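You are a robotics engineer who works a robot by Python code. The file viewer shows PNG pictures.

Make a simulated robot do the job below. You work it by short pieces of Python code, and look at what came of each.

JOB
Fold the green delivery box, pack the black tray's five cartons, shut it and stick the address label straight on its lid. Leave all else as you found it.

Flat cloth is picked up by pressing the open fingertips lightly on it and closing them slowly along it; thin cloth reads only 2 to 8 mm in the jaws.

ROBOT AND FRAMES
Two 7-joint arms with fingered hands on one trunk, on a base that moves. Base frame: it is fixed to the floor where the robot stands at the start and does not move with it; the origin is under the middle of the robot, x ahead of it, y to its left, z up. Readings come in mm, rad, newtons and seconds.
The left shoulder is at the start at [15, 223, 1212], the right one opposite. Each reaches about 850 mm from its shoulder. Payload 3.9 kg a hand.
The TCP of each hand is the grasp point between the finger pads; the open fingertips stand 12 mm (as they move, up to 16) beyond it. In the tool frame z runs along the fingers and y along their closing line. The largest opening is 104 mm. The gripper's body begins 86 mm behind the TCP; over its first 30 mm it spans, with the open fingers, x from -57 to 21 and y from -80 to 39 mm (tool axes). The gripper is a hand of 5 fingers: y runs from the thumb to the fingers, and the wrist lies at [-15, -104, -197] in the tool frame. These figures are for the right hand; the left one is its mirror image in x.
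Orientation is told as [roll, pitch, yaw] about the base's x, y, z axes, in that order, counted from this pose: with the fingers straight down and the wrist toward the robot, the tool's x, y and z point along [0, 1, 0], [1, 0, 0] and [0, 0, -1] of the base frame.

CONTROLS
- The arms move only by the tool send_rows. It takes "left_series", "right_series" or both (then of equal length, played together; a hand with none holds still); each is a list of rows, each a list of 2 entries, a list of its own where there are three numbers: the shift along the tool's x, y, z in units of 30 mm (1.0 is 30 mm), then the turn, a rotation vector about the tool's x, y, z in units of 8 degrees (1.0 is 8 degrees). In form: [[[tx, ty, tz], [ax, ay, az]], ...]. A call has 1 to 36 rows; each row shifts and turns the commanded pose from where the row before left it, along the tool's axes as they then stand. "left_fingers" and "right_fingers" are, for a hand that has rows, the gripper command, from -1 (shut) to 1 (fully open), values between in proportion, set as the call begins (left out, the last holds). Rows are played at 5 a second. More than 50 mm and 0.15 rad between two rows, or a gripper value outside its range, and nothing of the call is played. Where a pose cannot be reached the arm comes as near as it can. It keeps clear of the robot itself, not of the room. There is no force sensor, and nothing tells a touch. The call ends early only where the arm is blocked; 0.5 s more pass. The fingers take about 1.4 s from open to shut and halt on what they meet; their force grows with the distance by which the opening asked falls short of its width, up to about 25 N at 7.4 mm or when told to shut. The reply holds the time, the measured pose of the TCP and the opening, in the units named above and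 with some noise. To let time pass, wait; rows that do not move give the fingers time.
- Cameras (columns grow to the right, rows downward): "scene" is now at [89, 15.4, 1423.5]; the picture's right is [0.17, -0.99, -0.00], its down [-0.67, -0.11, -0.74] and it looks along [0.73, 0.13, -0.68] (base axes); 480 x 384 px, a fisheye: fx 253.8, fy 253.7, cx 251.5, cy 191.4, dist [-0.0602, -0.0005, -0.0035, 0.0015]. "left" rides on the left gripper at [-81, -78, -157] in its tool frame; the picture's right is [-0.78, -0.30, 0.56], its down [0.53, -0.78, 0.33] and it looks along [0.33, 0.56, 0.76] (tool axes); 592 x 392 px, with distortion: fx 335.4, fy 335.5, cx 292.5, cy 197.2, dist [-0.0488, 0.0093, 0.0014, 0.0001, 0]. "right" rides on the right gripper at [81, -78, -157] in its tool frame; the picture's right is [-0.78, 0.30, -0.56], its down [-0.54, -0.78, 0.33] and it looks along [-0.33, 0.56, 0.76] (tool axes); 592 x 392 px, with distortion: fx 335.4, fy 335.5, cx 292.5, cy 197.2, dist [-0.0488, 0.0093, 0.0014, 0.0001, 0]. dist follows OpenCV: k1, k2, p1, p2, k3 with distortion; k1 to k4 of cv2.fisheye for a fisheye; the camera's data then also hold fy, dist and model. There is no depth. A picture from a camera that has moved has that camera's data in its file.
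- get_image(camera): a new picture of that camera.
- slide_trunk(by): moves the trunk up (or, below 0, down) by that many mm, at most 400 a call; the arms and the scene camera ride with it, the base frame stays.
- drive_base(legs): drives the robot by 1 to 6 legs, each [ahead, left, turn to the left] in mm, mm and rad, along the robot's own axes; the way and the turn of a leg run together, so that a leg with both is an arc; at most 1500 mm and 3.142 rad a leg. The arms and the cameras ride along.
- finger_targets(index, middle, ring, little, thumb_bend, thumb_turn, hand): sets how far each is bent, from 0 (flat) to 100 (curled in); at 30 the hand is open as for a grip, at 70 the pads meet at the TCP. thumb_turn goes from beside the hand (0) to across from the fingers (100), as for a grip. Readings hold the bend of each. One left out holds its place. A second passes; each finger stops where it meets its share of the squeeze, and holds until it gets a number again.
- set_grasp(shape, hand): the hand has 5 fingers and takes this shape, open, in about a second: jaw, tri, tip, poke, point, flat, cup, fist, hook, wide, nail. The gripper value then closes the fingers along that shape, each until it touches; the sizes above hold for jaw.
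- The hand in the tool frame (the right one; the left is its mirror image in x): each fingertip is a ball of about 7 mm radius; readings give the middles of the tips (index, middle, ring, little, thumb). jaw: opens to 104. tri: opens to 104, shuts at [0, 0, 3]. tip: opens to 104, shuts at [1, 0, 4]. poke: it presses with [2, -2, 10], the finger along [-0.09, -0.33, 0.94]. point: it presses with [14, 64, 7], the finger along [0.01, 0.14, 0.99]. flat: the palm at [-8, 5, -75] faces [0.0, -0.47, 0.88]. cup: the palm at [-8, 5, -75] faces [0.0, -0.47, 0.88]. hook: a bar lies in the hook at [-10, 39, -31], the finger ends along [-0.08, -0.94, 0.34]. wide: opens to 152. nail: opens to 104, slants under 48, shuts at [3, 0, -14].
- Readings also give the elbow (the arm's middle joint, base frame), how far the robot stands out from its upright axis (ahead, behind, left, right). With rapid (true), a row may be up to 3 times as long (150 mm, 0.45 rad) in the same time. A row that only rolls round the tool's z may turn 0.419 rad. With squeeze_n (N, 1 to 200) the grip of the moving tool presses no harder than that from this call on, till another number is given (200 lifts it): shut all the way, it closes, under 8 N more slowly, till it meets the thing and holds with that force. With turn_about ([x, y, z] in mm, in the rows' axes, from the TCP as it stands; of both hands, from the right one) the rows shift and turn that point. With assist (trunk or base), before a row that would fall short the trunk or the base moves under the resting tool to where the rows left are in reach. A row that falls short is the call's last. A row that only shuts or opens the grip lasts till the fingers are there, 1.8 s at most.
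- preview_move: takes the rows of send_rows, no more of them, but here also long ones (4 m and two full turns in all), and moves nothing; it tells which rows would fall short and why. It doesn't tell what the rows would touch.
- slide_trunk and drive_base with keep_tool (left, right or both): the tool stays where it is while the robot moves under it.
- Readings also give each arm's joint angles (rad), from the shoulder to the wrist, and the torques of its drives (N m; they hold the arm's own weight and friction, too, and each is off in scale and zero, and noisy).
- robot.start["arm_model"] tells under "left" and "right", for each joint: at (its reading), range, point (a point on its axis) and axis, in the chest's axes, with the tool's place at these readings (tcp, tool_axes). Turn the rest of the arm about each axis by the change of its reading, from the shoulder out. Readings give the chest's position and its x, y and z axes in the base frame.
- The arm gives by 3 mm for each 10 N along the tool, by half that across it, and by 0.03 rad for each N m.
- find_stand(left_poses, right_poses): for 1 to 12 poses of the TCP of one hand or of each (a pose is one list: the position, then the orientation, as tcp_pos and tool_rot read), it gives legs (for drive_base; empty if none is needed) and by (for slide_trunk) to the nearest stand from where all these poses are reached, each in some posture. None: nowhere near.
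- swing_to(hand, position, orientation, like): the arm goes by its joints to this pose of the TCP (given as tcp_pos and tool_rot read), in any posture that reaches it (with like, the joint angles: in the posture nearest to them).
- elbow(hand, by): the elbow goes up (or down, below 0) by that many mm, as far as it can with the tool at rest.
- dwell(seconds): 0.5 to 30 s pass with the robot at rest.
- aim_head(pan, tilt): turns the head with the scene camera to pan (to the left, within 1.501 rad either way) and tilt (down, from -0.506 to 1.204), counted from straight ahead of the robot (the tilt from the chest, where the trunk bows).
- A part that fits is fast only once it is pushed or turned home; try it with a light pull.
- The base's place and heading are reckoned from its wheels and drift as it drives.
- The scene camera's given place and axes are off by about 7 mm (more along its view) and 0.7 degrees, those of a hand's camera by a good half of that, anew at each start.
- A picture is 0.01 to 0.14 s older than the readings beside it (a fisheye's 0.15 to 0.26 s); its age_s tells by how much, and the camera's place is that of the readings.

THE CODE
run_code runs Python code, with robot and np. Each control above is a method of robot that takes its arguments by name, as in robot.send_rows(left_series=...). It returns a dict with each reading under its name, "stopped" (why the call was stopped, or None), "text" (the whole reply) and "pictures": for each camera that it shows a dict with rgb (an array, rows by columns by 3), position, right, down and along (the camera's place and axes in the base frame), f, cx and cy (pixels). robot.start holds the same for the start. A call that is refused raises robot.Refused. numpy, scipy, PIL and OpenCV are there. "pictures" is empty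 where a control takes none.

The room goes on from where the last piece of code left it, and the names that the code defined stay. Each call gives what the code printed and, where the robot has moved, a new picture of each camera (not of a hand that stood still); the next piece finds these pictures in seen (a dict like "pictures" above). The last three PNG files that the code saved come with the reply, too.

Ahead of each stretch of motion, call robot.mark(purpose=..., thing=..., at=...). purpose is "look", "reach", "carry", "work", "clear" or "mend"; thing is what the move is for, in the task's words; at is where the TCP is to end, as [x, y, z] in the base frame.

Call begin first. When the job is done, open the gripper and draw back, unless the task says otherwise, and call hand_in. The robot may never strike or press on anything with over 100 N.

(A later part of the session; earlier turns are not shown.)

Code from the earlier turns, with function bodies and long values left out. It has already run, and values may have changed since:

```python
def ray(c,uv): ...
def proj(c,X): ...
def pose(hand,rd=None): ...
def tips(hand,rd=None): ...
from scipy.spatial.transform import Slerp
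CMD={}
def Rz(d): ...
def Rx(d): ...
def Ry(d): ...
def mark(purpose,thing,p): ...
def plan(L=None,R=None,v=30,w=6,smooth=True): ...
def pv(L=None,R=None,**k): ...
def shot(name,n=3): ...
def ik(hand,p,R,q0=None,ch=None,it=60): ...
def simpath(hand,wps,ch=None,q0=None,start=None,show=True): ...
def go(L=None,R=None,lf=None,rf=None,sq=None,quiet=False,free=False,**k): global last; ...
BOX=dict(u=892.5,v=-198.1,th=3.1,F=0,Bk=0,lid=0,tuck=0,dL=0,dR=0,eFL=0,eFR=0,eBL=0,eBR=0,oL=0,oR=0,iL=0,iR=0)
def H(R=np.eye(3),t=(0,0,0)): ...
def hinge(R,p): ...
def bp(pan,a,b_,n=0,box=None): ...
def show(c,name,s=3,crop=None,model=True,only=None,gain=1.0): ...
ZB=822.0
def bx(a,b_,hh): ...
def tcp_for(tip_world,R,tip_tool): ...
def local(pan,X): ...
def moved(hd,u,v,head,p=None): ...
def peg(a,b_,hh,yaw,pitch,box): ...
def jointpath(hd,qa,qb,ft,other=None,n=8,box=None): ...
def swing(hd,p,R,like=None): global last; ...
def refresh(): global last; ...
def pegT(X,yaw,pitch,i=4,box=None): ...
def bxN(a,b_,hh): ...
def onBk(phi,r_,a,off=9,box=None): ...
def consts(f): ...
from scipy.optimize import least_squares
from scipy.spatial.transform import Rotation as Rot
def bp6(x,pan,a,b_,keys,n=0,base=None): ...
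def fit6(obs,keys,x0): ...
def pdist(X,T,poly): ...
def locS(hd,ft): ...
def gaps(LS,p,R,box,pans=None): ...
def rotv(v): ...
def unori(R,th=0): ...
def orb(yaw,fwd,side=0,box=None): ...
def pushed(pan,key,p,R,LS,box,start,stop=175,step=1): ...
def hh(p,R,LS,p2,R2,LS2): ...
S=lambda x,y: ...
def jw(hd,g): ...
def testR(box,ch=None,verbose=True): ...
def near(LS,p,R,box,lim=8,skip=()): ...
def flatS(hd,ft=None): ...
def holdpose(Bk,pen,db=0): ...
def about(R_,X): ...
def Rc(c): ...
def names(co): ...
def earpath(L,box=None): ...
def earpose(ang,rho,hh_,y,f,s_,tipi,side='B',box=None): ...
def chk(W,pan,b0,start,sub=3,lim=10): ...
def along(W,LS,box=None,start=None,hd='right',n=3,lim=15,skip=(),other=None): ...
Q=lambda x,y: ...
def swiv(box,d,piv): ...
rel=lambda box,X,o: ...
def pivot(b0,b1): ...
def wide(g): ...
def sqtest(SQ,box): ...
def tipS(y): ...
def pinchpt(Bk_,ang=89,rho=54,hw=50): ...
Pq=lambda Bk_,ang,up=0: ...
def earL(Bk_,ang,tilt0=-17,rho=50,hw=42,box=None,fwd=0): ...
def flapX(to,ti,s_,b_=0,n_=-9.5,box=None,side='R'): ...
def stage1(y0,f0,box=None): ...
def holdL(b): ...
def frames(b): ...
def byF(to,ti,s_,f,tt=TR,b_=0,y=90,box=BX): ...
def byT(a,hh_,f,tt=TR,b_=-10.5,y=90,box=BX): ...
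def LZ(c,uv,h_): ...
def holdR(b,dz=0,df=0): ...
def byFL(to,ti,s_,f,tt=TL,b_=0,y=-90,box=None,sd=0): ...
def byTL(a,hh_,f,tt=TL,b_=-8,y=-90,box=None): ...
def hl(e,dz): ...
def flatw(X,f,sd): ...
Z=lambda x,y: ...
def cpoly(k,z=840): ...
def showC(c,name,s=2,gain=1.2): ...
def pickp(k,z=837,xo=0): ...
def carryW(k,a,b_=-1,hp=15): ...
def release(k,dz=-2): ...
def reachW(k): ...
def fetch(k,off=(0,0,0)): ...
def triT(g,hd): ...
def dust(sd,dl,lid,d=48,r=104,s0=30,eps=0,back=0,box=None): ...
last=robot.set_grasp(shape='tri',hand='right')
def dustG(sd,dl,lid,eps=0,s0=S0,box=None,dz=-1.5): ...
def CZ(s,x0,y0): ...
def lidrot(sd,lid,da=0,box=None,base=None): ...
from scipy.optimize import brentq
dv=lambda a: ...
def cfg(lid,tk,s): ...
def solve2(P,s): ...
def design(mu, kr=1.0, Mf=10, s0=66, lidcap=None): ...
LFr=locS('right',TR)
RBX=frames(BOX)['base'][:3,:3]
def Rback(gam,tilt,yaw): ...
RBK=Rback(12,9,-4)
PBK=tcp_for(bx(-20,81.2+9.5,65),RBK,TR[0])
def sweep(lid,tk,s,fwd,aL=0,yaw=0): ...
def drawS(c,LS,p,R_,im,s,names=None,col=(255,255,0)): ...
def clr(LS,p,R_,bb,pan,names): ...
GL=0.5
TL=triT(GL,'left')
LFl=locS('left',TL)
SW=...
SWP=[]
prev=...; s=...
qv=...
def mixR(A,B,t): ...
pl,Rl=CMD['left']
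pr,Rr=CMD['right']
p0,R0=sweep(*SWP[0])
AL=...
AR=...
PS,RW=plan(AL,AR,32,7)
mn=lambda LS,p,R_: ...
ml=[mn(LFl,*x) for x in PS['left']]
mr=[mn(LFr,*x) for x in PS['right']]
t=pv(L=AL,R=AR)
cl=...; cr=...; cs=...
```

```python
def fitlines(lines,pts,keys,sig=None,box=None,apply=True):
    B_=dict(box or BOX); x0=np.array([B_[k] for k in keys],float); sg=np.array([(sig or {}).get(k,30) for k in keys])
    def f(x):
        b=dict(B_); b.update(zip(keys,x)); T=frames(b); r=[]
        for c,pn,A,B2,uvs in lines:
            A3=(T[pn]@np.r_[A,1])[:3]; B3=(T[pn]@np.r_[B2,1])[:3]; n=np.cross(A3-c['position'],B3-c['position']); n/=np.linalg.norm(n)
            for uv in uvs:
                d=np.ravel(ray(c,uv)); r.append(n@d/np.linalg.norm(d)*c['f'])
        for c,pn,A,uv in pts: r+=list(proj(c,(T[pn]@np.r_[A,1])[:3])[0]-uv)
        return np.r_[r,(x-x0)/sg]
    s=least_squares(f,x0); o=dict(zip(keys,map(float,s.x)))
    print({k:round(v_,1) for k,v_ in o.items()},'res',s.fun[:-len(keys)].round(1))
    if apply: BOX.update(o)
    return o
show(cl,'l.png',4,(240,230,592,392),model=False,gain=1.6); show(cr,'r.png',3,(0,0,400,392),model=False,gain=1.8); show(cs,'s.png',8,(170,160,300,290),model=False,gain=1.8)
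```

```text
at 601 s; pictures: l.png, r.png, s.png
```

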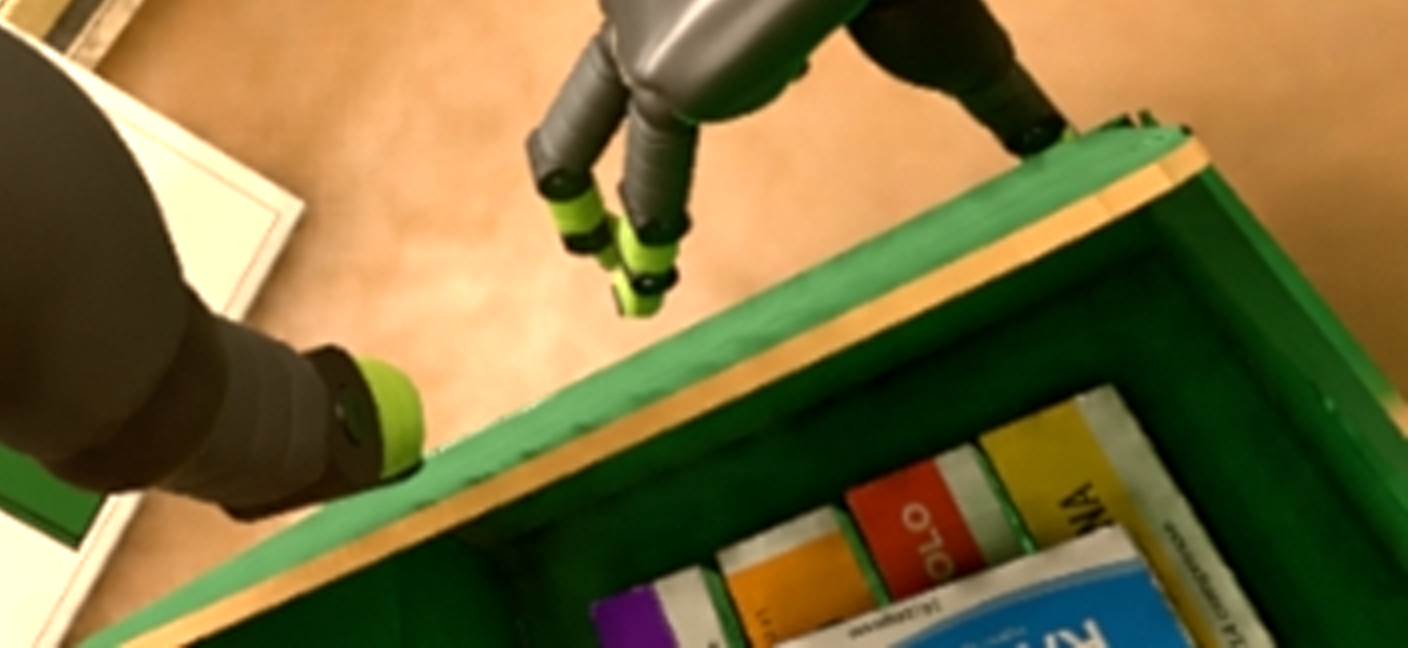

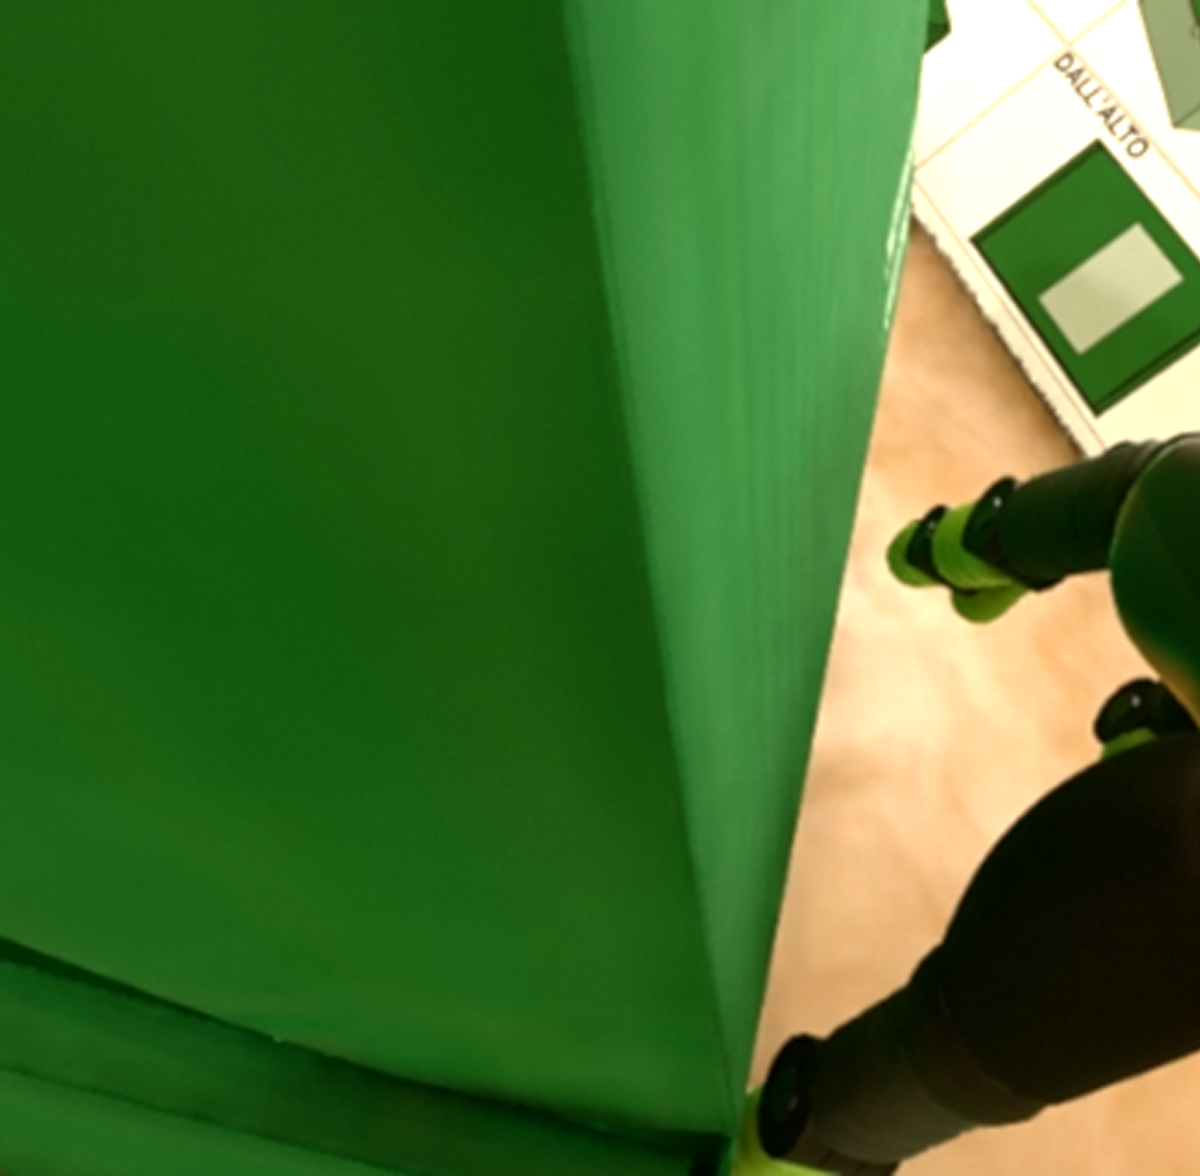

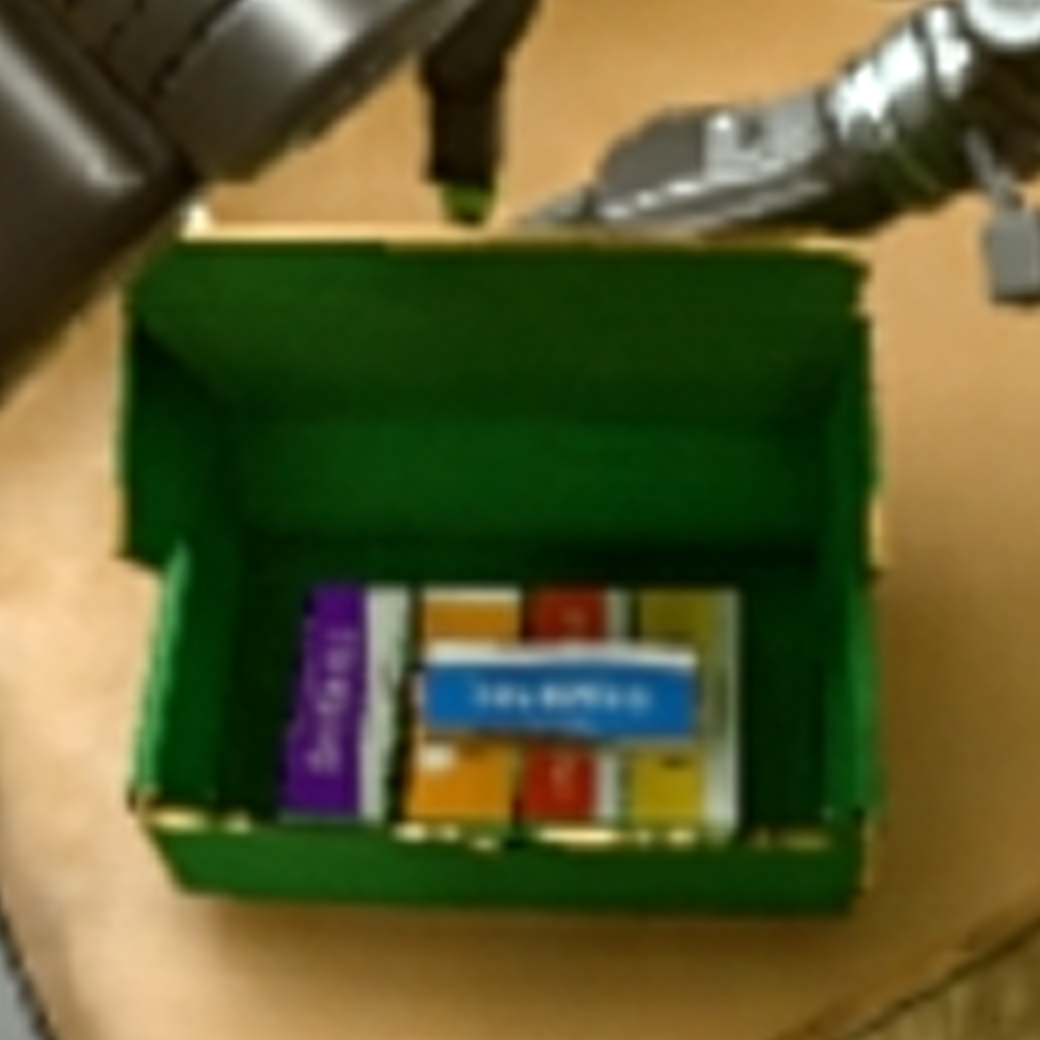

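```python
zl=CZ(4,240,230); zr=CZ(3,0,0); zs=CZ(8,170,160)
lines=[(cr,'lid',(-100,155,-1.5),(100,155,-1.5),[zr(893,330),zr(850,548),zr(800,812),zr(752,1080)]),
(cr,'lid',(107.8,160,-1),(107.8,295,-1),[zr(565,10),zr(625,420),zr(675,760),zr(728,1100)]),
(cl,'lid',(-100,155,-1.5),(100,155,-1.5),[zl(600,372),zl(800,272),zl(1000,174)]),
(cl,'tuck',(-80,374,0),(80,374,0),[zl(300,580),zl(600,441),zl(900,304)]),
(cs,'tuck',(-80,374,0),(80,374,0),[zs(250,232),zs(500,236),zs(780,243)]),
(cs,'base',(-110,-77.5,-1),(110,-77.5,-1),[zs(220,893),zs(520,906),zs(820,912)]),
(cs,'F',(-110,-152,0),(110,-152,0),[zs(180,821),zs(430,832),zs(590,837),zs(800,841)]),
(cl,'oR',(198,-70,-1),(198,70,-1),[zl(1260,222),zl(1390,393)])]
pts=[(cr,'lid',(108,156,-1),zr(732,1135)),(cs,'base',(-116,-77.5,-1),zs(182,891)),(cs,'base',(116,-77.5,-1),zs(856,912)),(cs,'dL',(-174,270.4,0),zs(122,556)),(cl,'lid',(106.8,303,-1.5),zl(1190,127))]
fitlines(lines,pts,['u','v','th','Bk','lid','tuck','F','dL'],dict(Bk=5,F=5,tuck=5))
HB=np.array([76+79*np.cos(np.radians(BOX['Bk'])),79*np.sin(np.radians(BOX['Bk']))])
for hd in ('left','right'):
    tl=(tips(hd)-pose(hd)[0])@pose(hd)[1]; print(hd,tl.round(1)[[0,1,4]].tolist()); print(np.array([local('base',x) for x in tips(hd)])[[0,1,4]].round(1).tolist())
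    print(near(locS(hd,tl),*pose(hd),BOX,20))
print('thumb in tuck frame',local('tuck',tips('left')[4])-[0,303,0])
```

```text
{'u': 769.3, 'v': -135.4, 'th': -30.3, 'Bk': 91.5, 'lid': 23.7, 'tuck': -2.2, 'F': 83.5, 'dL': 87.6} res [-1.  -0.2  0.3 -0.1 -0.3  0.3  0.1 -0.  -1.  -1.4 -1.1 -0.5 -0.7  0.1  1.   1.2  1.8 -0.3 -0.4  0.   0.  -0.1 -0.   0.3  4.9  3.7  0.9  3.5  0.3  0.3 -0.3
 -0.1  0.  -0.2 -1.1  0.9]
left [[-9.4, 45.8, 3.9], [8.5, 47.3, 3.5], [-0.1, -46.7, 2.6]]
[[10.8, 88.3, 299.4], [-7.1, 89.8, 300.1], [0.7, -1.7, 278.3]]
{'tuck': (5.5, 'Ttip')}
right [[9.8, 57.2, 2.2], [-9.0, 59.4, 3.4], [0.3, -58.8, 2.0]]
[[-16.1, 95.6, 65.2], [-17.1, 114.2, 61.6], [97.5, 92.7, 40.1]]
{'Bk': (9.5, 'Ttip'), 'lid': (13.5, 'Td'), 'eBR': (16.9, 'Ttip'), 'dR': (17.5, 'Td'), 'oR': (16.1, 'Ttip'), 'iR': (16.5, 'Ttip')}
thumb in tuck frame [  0.7  65.1 -13.8]
at 601 s; pictures: none, as the robot has not moved
```

```python
RBX=frames(BOX)['base'][:3,:3]
tR=(tips('right')-pose('right')[0])@pose('right')[1]; tL=(tips('left')-pose('left')[0])@pose('left')[1]
TR=tR.copy(); TL=tL.copy(); LFr=locS('right',TR); LFl=locS('left',TL)
BOX.update(lid=BOX['lid']+BOX['Bk']-89.5,Bk=89.5)
HB=np.array([76+79*np.cos(np.radians(BOX['Bk'])),79*np.sin(np.radians(BOX['Bk']))])
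RBK=Rback(12,9,-2.3); eR=pose('right')[0]-CMD['right'][0]
PBK=tcp_for(bx(-17,85.8,65),RBK,TR[0]); print(np.array([local('base',PBK+RBK@x) for x in TR])[[0,4]].round(1),clr(LFr,PBK,RBK,BOX,'Bk',('Itip','Id','Ttip','Td','Tp')))
SW=[(25.7,-1,14),(36,9,14),(48,19,16),(62,30,20),(74,40,28),(76,50,31),(72,60,29),(65,70,24),(60,80,19),(57,90,15),(57,97,12)]
s=64.5; prev=None; SWP=[]
for lid,tk,fw in SW:
    if prev: s-=7.5*np.radians(lid+tk-fw-prev)
    prev=lid+tk-fw; SWP.append((lid,tk,s,fw))
eL=np.array([0,-1.5,2.0])
def sw_(w_):
    p,R_=sweep(*w_); return p-eL,R_
W=[sw_(w_) for w_ in SWP[:4]]
mark('work','tuck flap of the green delivery box',W[-1][0])
go(L=W,R=[(PBK-eR*0.7,RBK)]*4,v=14,w=5)
cs=shot('scene'); cl=shot('left')
BOX.update(lid=62,tuck=30,dL=89,dR=89)
show(cs,'s.png',6,(150,150,330,320),gain=1.5); show(cl,'l.png',2,gain=1.3)
print('thumb',local('base',tips('left')[4]),'plan',cfg(*SWP[3][:3])[0],'R tips',np.array([local('base',x) for x in tips('right')])[[0,4]].round(1))
```

```text
[[-17.   85.8  65. ]
 [ 96.6  86.9  39.9]] {'Itip': 0.7, 'Id': 1.3, 'Ttip': 1.5, 'Td': 2.3, 'Tp': 7.9}
left at [ 731.3 -193.9  996.9] err [-4.1 -2.2  1.3] rot err [-0.3  0.1 -0.4] w 80.5 elbow [ 390.5 -215.1 1010.3] tq [8.4, 2.06, 3.16, 3.72, -0.77, 0.23, 0.01]
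right at [851.9 -75.3 876.6] err [3.4 0.1 0.2] rot err [ 0.   0.1 -0.4] w 102.4 elbow [ 989.1 -405.2 1148. ] tq [25.3, -0.33, 7.14, 1.55, 0.87, -0.05, -0.01]
thumb [  -3.8 -112.   155.2] plan [-110.1  157.1] R tips [[-15.7  88.   65.9]
 [ 97.9  88.3  40.5]]
at 604 s; pictures: scene, right, left, s.png, l.png
```

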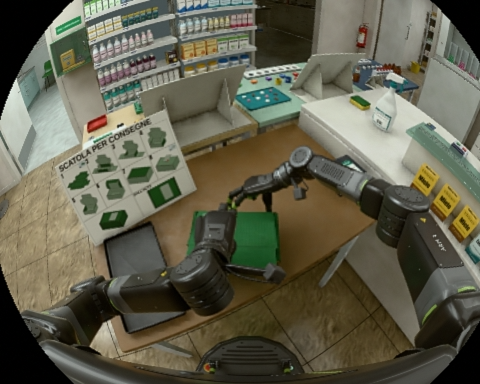

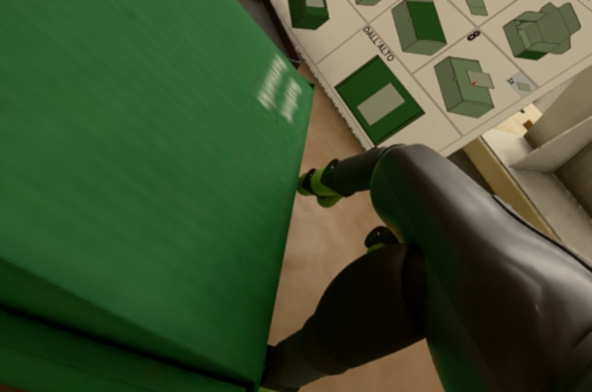

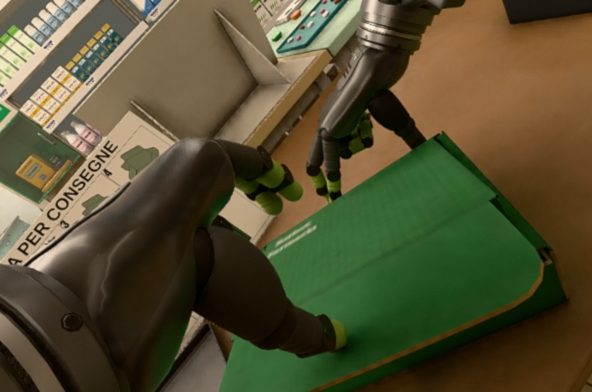

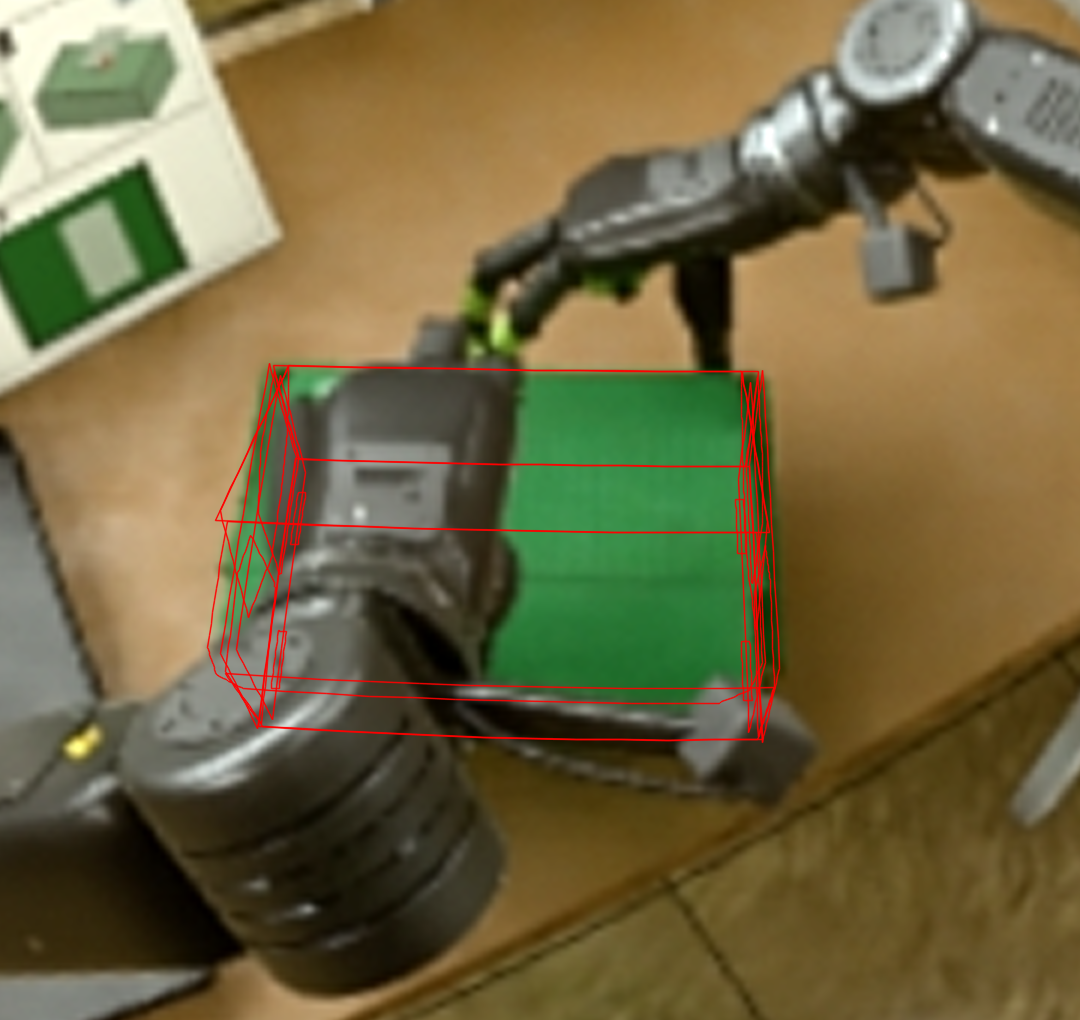

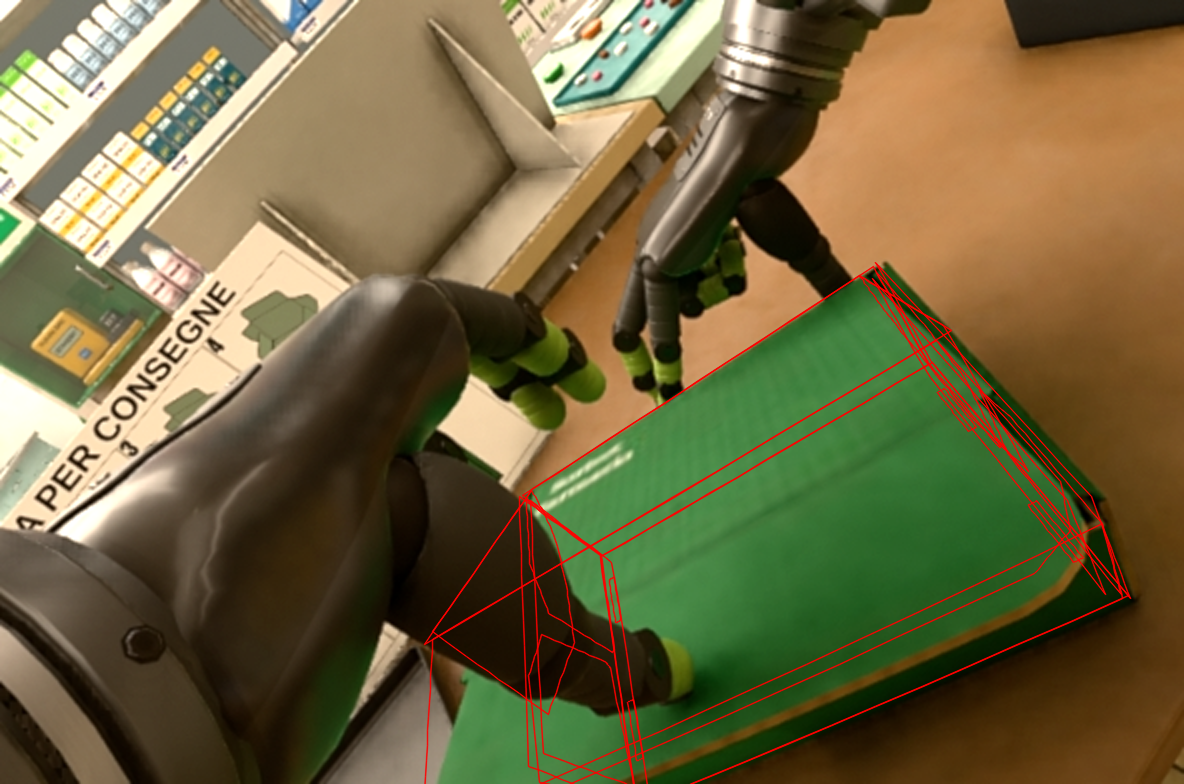

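```python
z6=CZ(6,150,150)
lines=[(cl,'lid',(-100,303,-1.5),(100,303,-1.5),[Q(650,581),Q(800,492),Q(930,421)]),
(cl,'tuck',(-80,374,0),(80,374,0),[Q(700,757),Q(850,690),Q(1000,627)]),
(cs,'lid',(-100,303,-1.5),(100,303,-1.5),[z6(540,578),z6(740,581)]),
(cl,'lid',(-100,155,-1.5),(100,155,-1.5),[Q(600,442),Q(800,316)])]
pts=[(cl,'lid',(106.8,303,-1.5),Q(1000,390)),(cl,'base',(117.5,-77.5,-1),Q(1135,597))]
fitlines(lines,pts,['lid','tuck','Bk'],dict(Bk=3))
print('thumb in tuck frame',local('tuck',tips('left')[4])-[0,303,0])
show(cl,'l.png',2,gain=1.3,only=('lid','tuck','F','oR'))
print(last['left_joint torques'])
```

```text
{'lid': 67.4, 'tuck': 3.5, 'Bk': 92.0} res [ 0.3 -2.1 -1.2  0.  -0.7  0.6 -0.1  0.2 -1.7  0.2 -4.5 -0.2 -0.7  0.7]
thumb in tuck frame [-3.8 51.8 -9.3]
[8.4, 2.06, 3.16, 3.72, -0.77, 0.23, 0.01]
at 604 s; pictures: l.png
```

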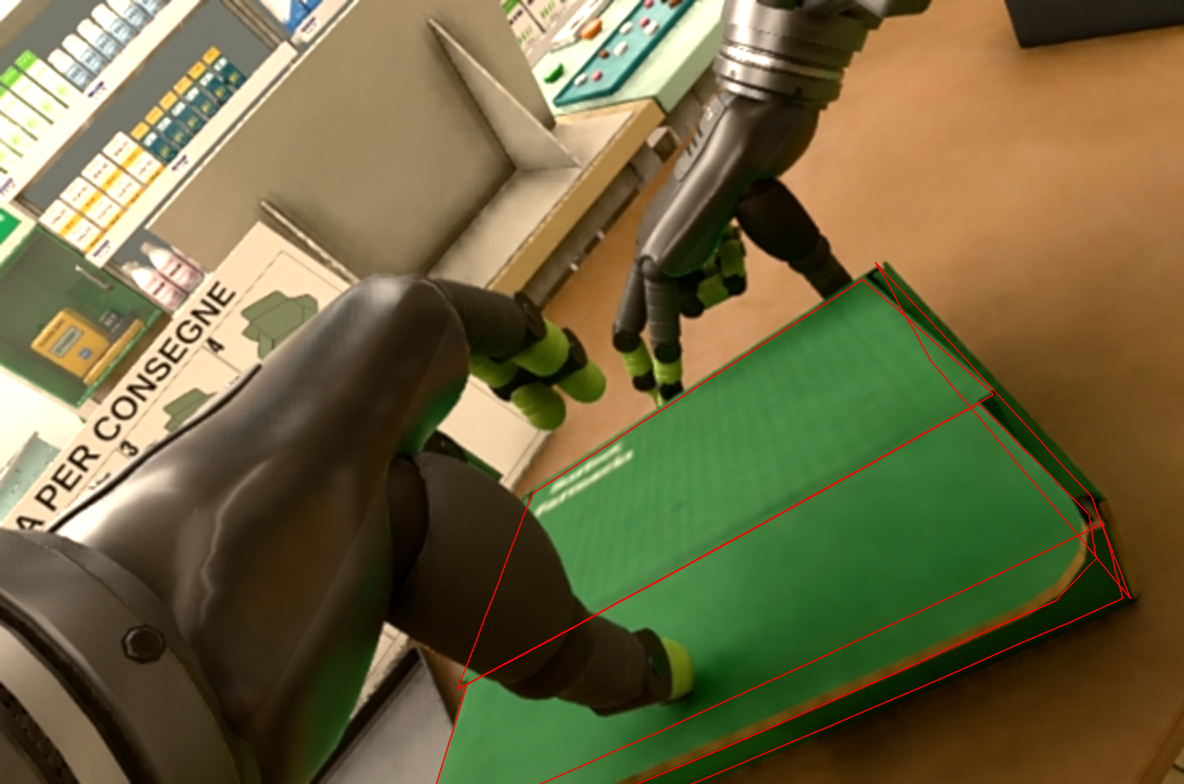

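```python
print('F top',local('base',bp('F',0,-152,-1.5)).round(1),'hinge',local('base',bp('lid',0,155)).round(1))
def fulc(tk,E):
    def f(lid):
        a1=BOX['Bk']+lid; C=HB+148*dv(a1); return (np.array(E)-C)@dv(a1+tk+90)-1.5
    return brentq(f,60,100)
BOX.update(lid=BOX['lid']+BOX['Bk']-90.5,Bk=90.5); HB=np.array([76+79*np.cos(np.radians(BOX['Bk'])),79*np.sin(np.radians(BOX['Bk']))])
for E in [(-86,75.5),(-78,76)]:
    print(E)
    for tk in (6,20,35,50,60,70,78,84,88):
        try: lid=fulc(tk,E)
        except Exception as e: continue
        P,C,T_=cfg(lid,tk,59); print('  tuck',tk,'lid %.1f'%lid,'thumb',P.round(),'s_f %.0f'%np.linalg.norm(C-E))
def thumbpose(P,fwd,yaw=0,aL=0):
    R_=orb(yaw,fwd,0); return tcp_for(bx(aL,P[0],P[1]),R_,TL[4]),R_
TP=[((-126,122),22,-4),((-133,84),28,-10),((-130,64),34,-15),((-122,53),38,-15)]
W=[thumbpose(*x) for x in TP]; print(pv(L=W)); simpath('left',W)
for w_,(lid,tk) in zip(W,[(79,6),(89,7),(88,30),(85,48)]): print(near(LFl,*w_,dict(BOX,lid=lid,tuck=tk),25))
```

```text
F top [  0.  -86.1  75.3] hinge [ 0.  73.3 79. ]
(-86, 75.5)
  tuck 6 lid 89.7 thumb [-132.   81.] s_f 14
  tuck 20 lid 88.5 thumb [-131.   71.] s_f 15
  tuck 35 lid 86.9 thumb [-127.   62.] s_f 17
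  tuck 50 lid 84.6 thumb [-120.   56.] s_f 21
  tuck 60 lid 82.5 thumb [-114.   55.] s_f 26
  tuck 70 lid 79.2 thumb [-108.   59.] s_f 34
  tuck 78 lid 75.4 thumb [-102.   66.] s_f 43
  tuck 84 lid 71.3 thumb [-98.  75.] s_f 54
  tuck 88 lid 67.9 thumb [-94.  83.] s_f 63
(-78, 76)
  tuck 6 lid 89.8 thumb [-132.   81.] s_f 6
  tuck 20 lid 89.3 thumb [-131.   68.] s_f 6
  tuck 35 lid 88.6 thumb [-127.   56.] s_f 8
  tuck 50 lid 87.5 thumb [-119.   46.] s_f 10
  tuck 60 lid 86.3 thumb [-112.   43.] s_f 13
  tuck 70 lid 84.4 thumb [-105.   43.] s_f 17
  tuck 78 lid 81.7 thumb [-100.   47.] s_f 24
  tuck 84 lid 78.4 thumb [-96.  54.] s_f 32
  tuck 88 lid 75.3 thumb [-93.  61.] s_f 40
6 rows: ['every row is in reach']
every row is in reach
left fingertips at the last pose, as now bent (base frame): [[789.0, 28.0, 932.0], [773.0, 37.0, 932.0], [721.0, -23.0, 946.0], [708.0, -22.0, 951.0], [745.0, -31.0, 875.0]]
left [ 729.5 -209.1  963.9] err 0/0 worst 0 elbow [ 361. -224. 1006.] wrist [ 621. -342. 1108.] q [0.48, 0.46, -1.26, 2.34, -0.38, -1.67, 1.17]
left [ 728.  -219.6  930.2] err 0/0 worst 0 elbow [ 322. -231. 1010.] wrist [ 597. -351. 1055.] q [0.41, 0.56, -1.37, 2.29, -0.57, -1.43, 1.27]
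left [ 730.1 -221.3  914.3] err 0/0 worst 0 elbow [ 300. -232. 1017.] wrist [ 579. -349. 1019.] q [0.38, 0.63, -1.43, 2.23, -0.73, -1.25, 1.38]
left [ 732.7 -215.8  905.8] err 0/0 worst 0 elbow [ 296. -237. 1015.] wrist [ 577. -348.  997.] q [0.36, 0.64, -1.45, 2.16, -0.86, -1.2, 1.47]
{'tuck': (3.3, 'Ttip')}
{'tuck': (2.2, 'Ttip')}
{'lid': (24.4, 'Itip'), 'tuck': (2.5, 'Ttip')}
{'lid': (12.0, 'Itip'), 'tuck': (-1.3, 'Ttip')}
at 604 s; pictures: scene
```

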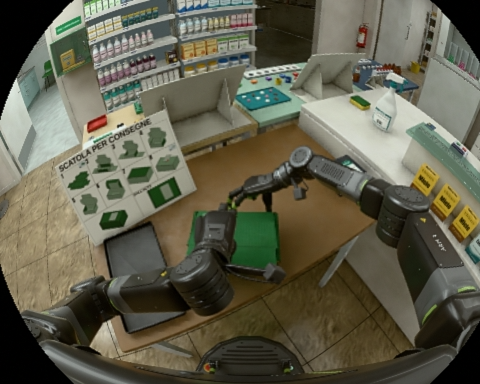

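```python
eL=np.array([-2.5,-2.0,1.0])
W=[(p-eL,R_) for p,R_ in [thumbpose(*x) for x in TP[:3]]]
mark('work','tuck flap of the green delivery box',W[-1][0])
go(L=W,v=11,w=4)
cs=shot('scene'); cl=shot('left'); cr=shot('right')
BOX.update(lid=87.5,tuck=32)
show(cl,'l.png',2,gain=1.3,only=('lid','tuck','F','oR')); show(cr,'r.png',2,gain=1.3,only=('lid','tuck','F','oR'))
print('thumb',local('base',tips('left')[4]))
```

```text
left at [ 729.4 -222.6  913.2] err [-3.2 -3.3 -0.1] rot err [-0.3  0.4 -0.2] w 79.5 elbow [ 300.  -232.2 1017.8] tq [6.29, 4.4, 2.75, 3.91, -0.91, 0.11, 0.03]
thumb [  -1.5 -133.4   61.2]
at 607 s; pictures: scene, right, left, l.png, r.png
```

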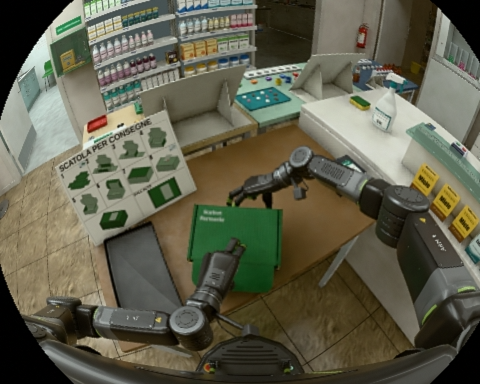

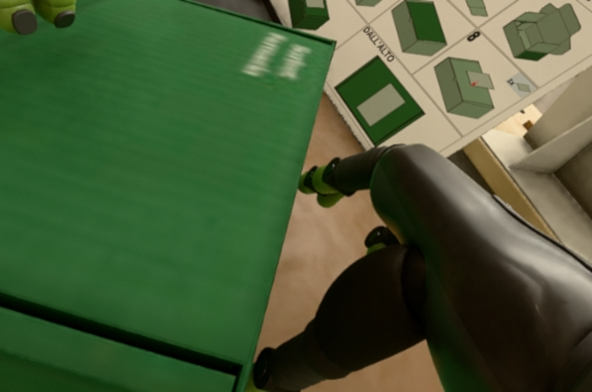

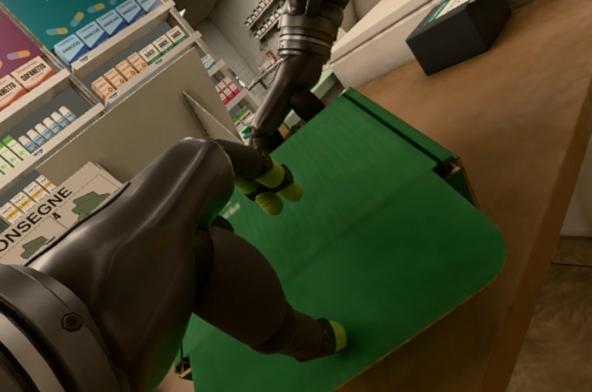

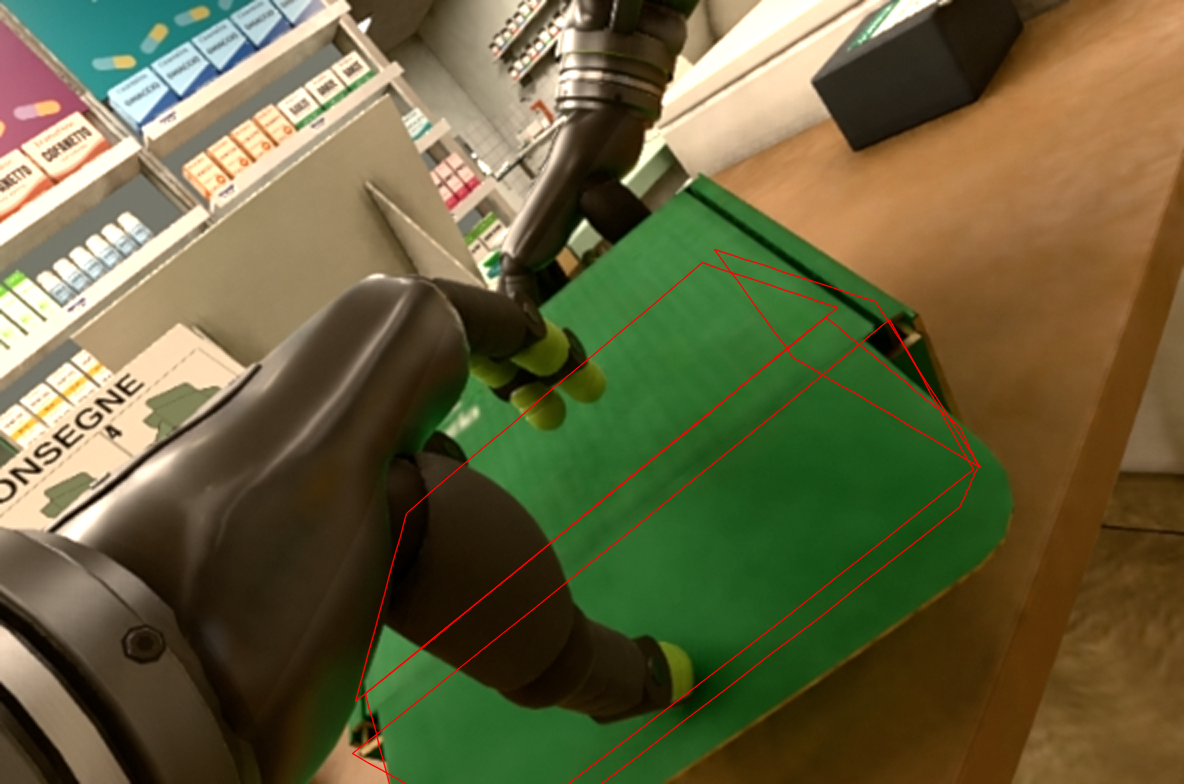

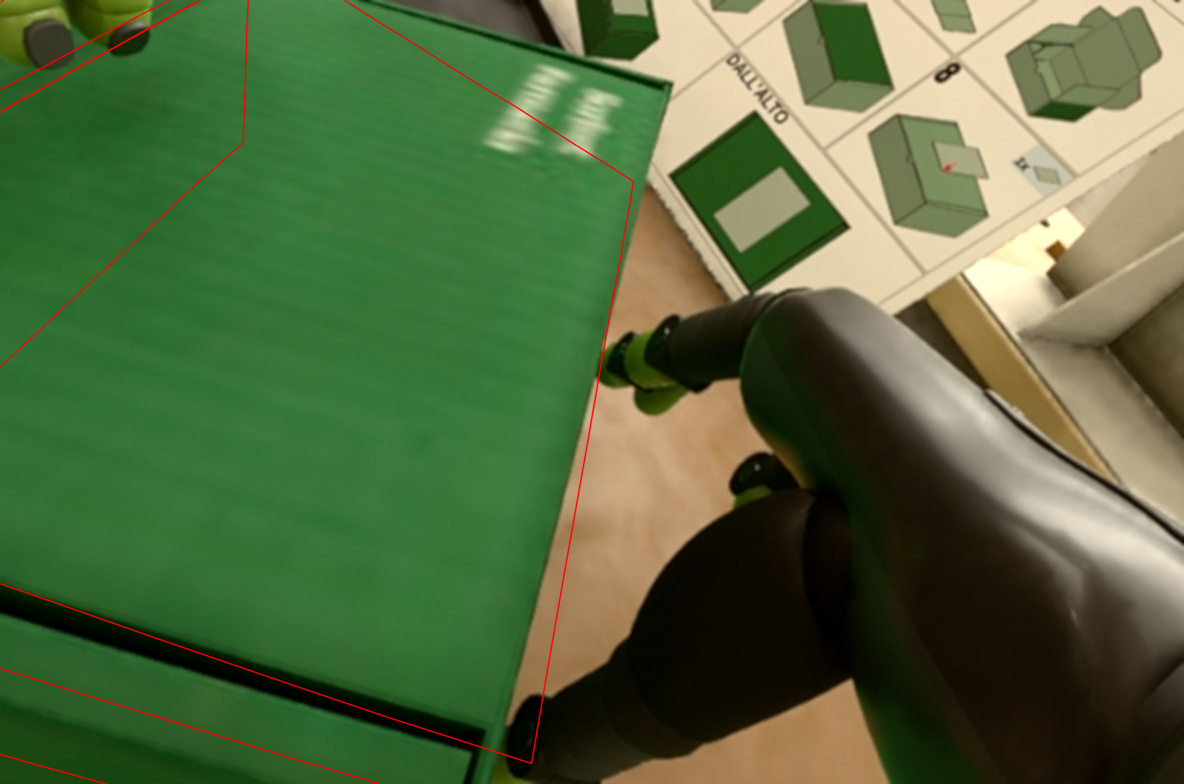

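```python
def frames(b):
    T={'base':H(Rz(b['th']),(b['u'],b['v'],ZB+b.get('dz',0)))@hinge(Ry(-b.get('roll',0)),(-116.5,0,0))@hinge(Rx(b.get('tip',0)),(0,-77.5,-1.5))}
    T['F']=T['base']@hinge(Rx(-b['F']),(0,-76,0)); T['Bk']=T['base']@hinge(Rx(b['Bk']),(0,76,0))
    T['lid']=T['Bk']@hinge(Rx(b['lid']),(0,155,0)); T['tuck']=T['lid']@hinge(Rx(b['tuck']),(0,303,0))
    for S_,s in(('L',-1),('R',1)):
        T['eF'+S_]=T['F']@hinge(Ry(-s*b['eF'+S_]),(s*114.5,0,0)); T['eB'+S_]=T['Bk']@hinge(Ry(-s*b['eB'+S_]),(s*114.5,0,0))
        T['d'+S_]=T['lid']@hinge(Ry(-s*b['d'+S_]),(s*106.8,0,0))
        T['o'+S_]=T['base']@hinge(Ry(-s*b['o'+S_]),(s*116.5,0,0))
        T['br'+S_]=T['o'+S_]@hinge(Ry(-s*b['i'+S_]/2),(s*192.5,0,0)); T['i'+S_]=T['br'+S_]@hinge(Ry(-s*b['i'+S_]/2),(s*198,0,0))
    return T
BOXf=dict(BOX); BOX.update(tip=9,lid=89,tuck=8)
lines=[(cl,'lid',(-100,303,-1.5),(100,303,-1.5),[Q(600,525),Q(800,372)]),
(cl,'tuck',(-80,374,0),(80,374,0),[Q(700,757),Q(850,660),Q(950,592)]),
(cr,'lid',(-100,155,-1.5),(100,155,-1.5),[Q(640,215),Q(580,440),Q(520,672)]),
(cr,'lid',(106.8,160,-1.5),(106.8,300,-1.5),[Q(20,593),Q(250,665),Q(470,728)])]
pts=[(cl,'oR',(198,77.4,-1.5),Q(701,174)),(cl,'oR',(198,-77.4,-1.5),Q(917,313)),(cr,'oL',(-198,77.4,-1.5),Q(672,81)),(cl,'F',(114.5,-152,0),Q(916,337)),(cl,'F',(-114.5,-152,0),Q(356,750))]
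fitlines(lines,pts,['u','v','th','tip','lid','tuck','Bk','F'],dict(Bk=3,F=3))
print('thumb in tuck frame',local('tuck',tips('left')[4])-[0,303,0]); print('shift',(np.linalg.inv(frames(BOXf)['base'])@frames(dict(BOX,tip=0))['base'])[:3,3])
print(near(LFr,*pose('right'),BOX,20),near(LFl,*pose('left'),BOX,30))
show(cl,'l.png',2,gain=1.3,only=('lid','tuck','F','oR','oL')); show(cr,'r.png',2,gain=1.3,only=('lid','tuck','F','oR','oL','iR')); show(cs,'s.png',6,(150,150,330,320),gain=1.5,only=('lid','tuck','oR','oL'))
```

```text
{'u': 779.9, 'v': -130.3, 'th': -34.0, 'tip': 15.4, 'lid': 91.3, 'tuck': 25.8, 'Bk': 87.9, 'F': 87.8} res [-0.7 -0.6 -0.8  0.6  0.9  0.7  0.4 -0.7 -1.8 -0.9  1.2  0.7  0.6  0.4 -0.2  0.5  0.1  0.5 -1.2  2.1  0.5]
thumb in tuck frame [  1.2  52.2 -18.9]
shift [6.6 9.7 0. ]
{'base': (5.2, 'Ttip'), 'Bk': (3.5, 'Itip')} {'lid': (17.8, 'Mtip'), 'tuck': (11.0, 'Ttip')}
at 607 s; pictures: l.png, r.png, s.png
```

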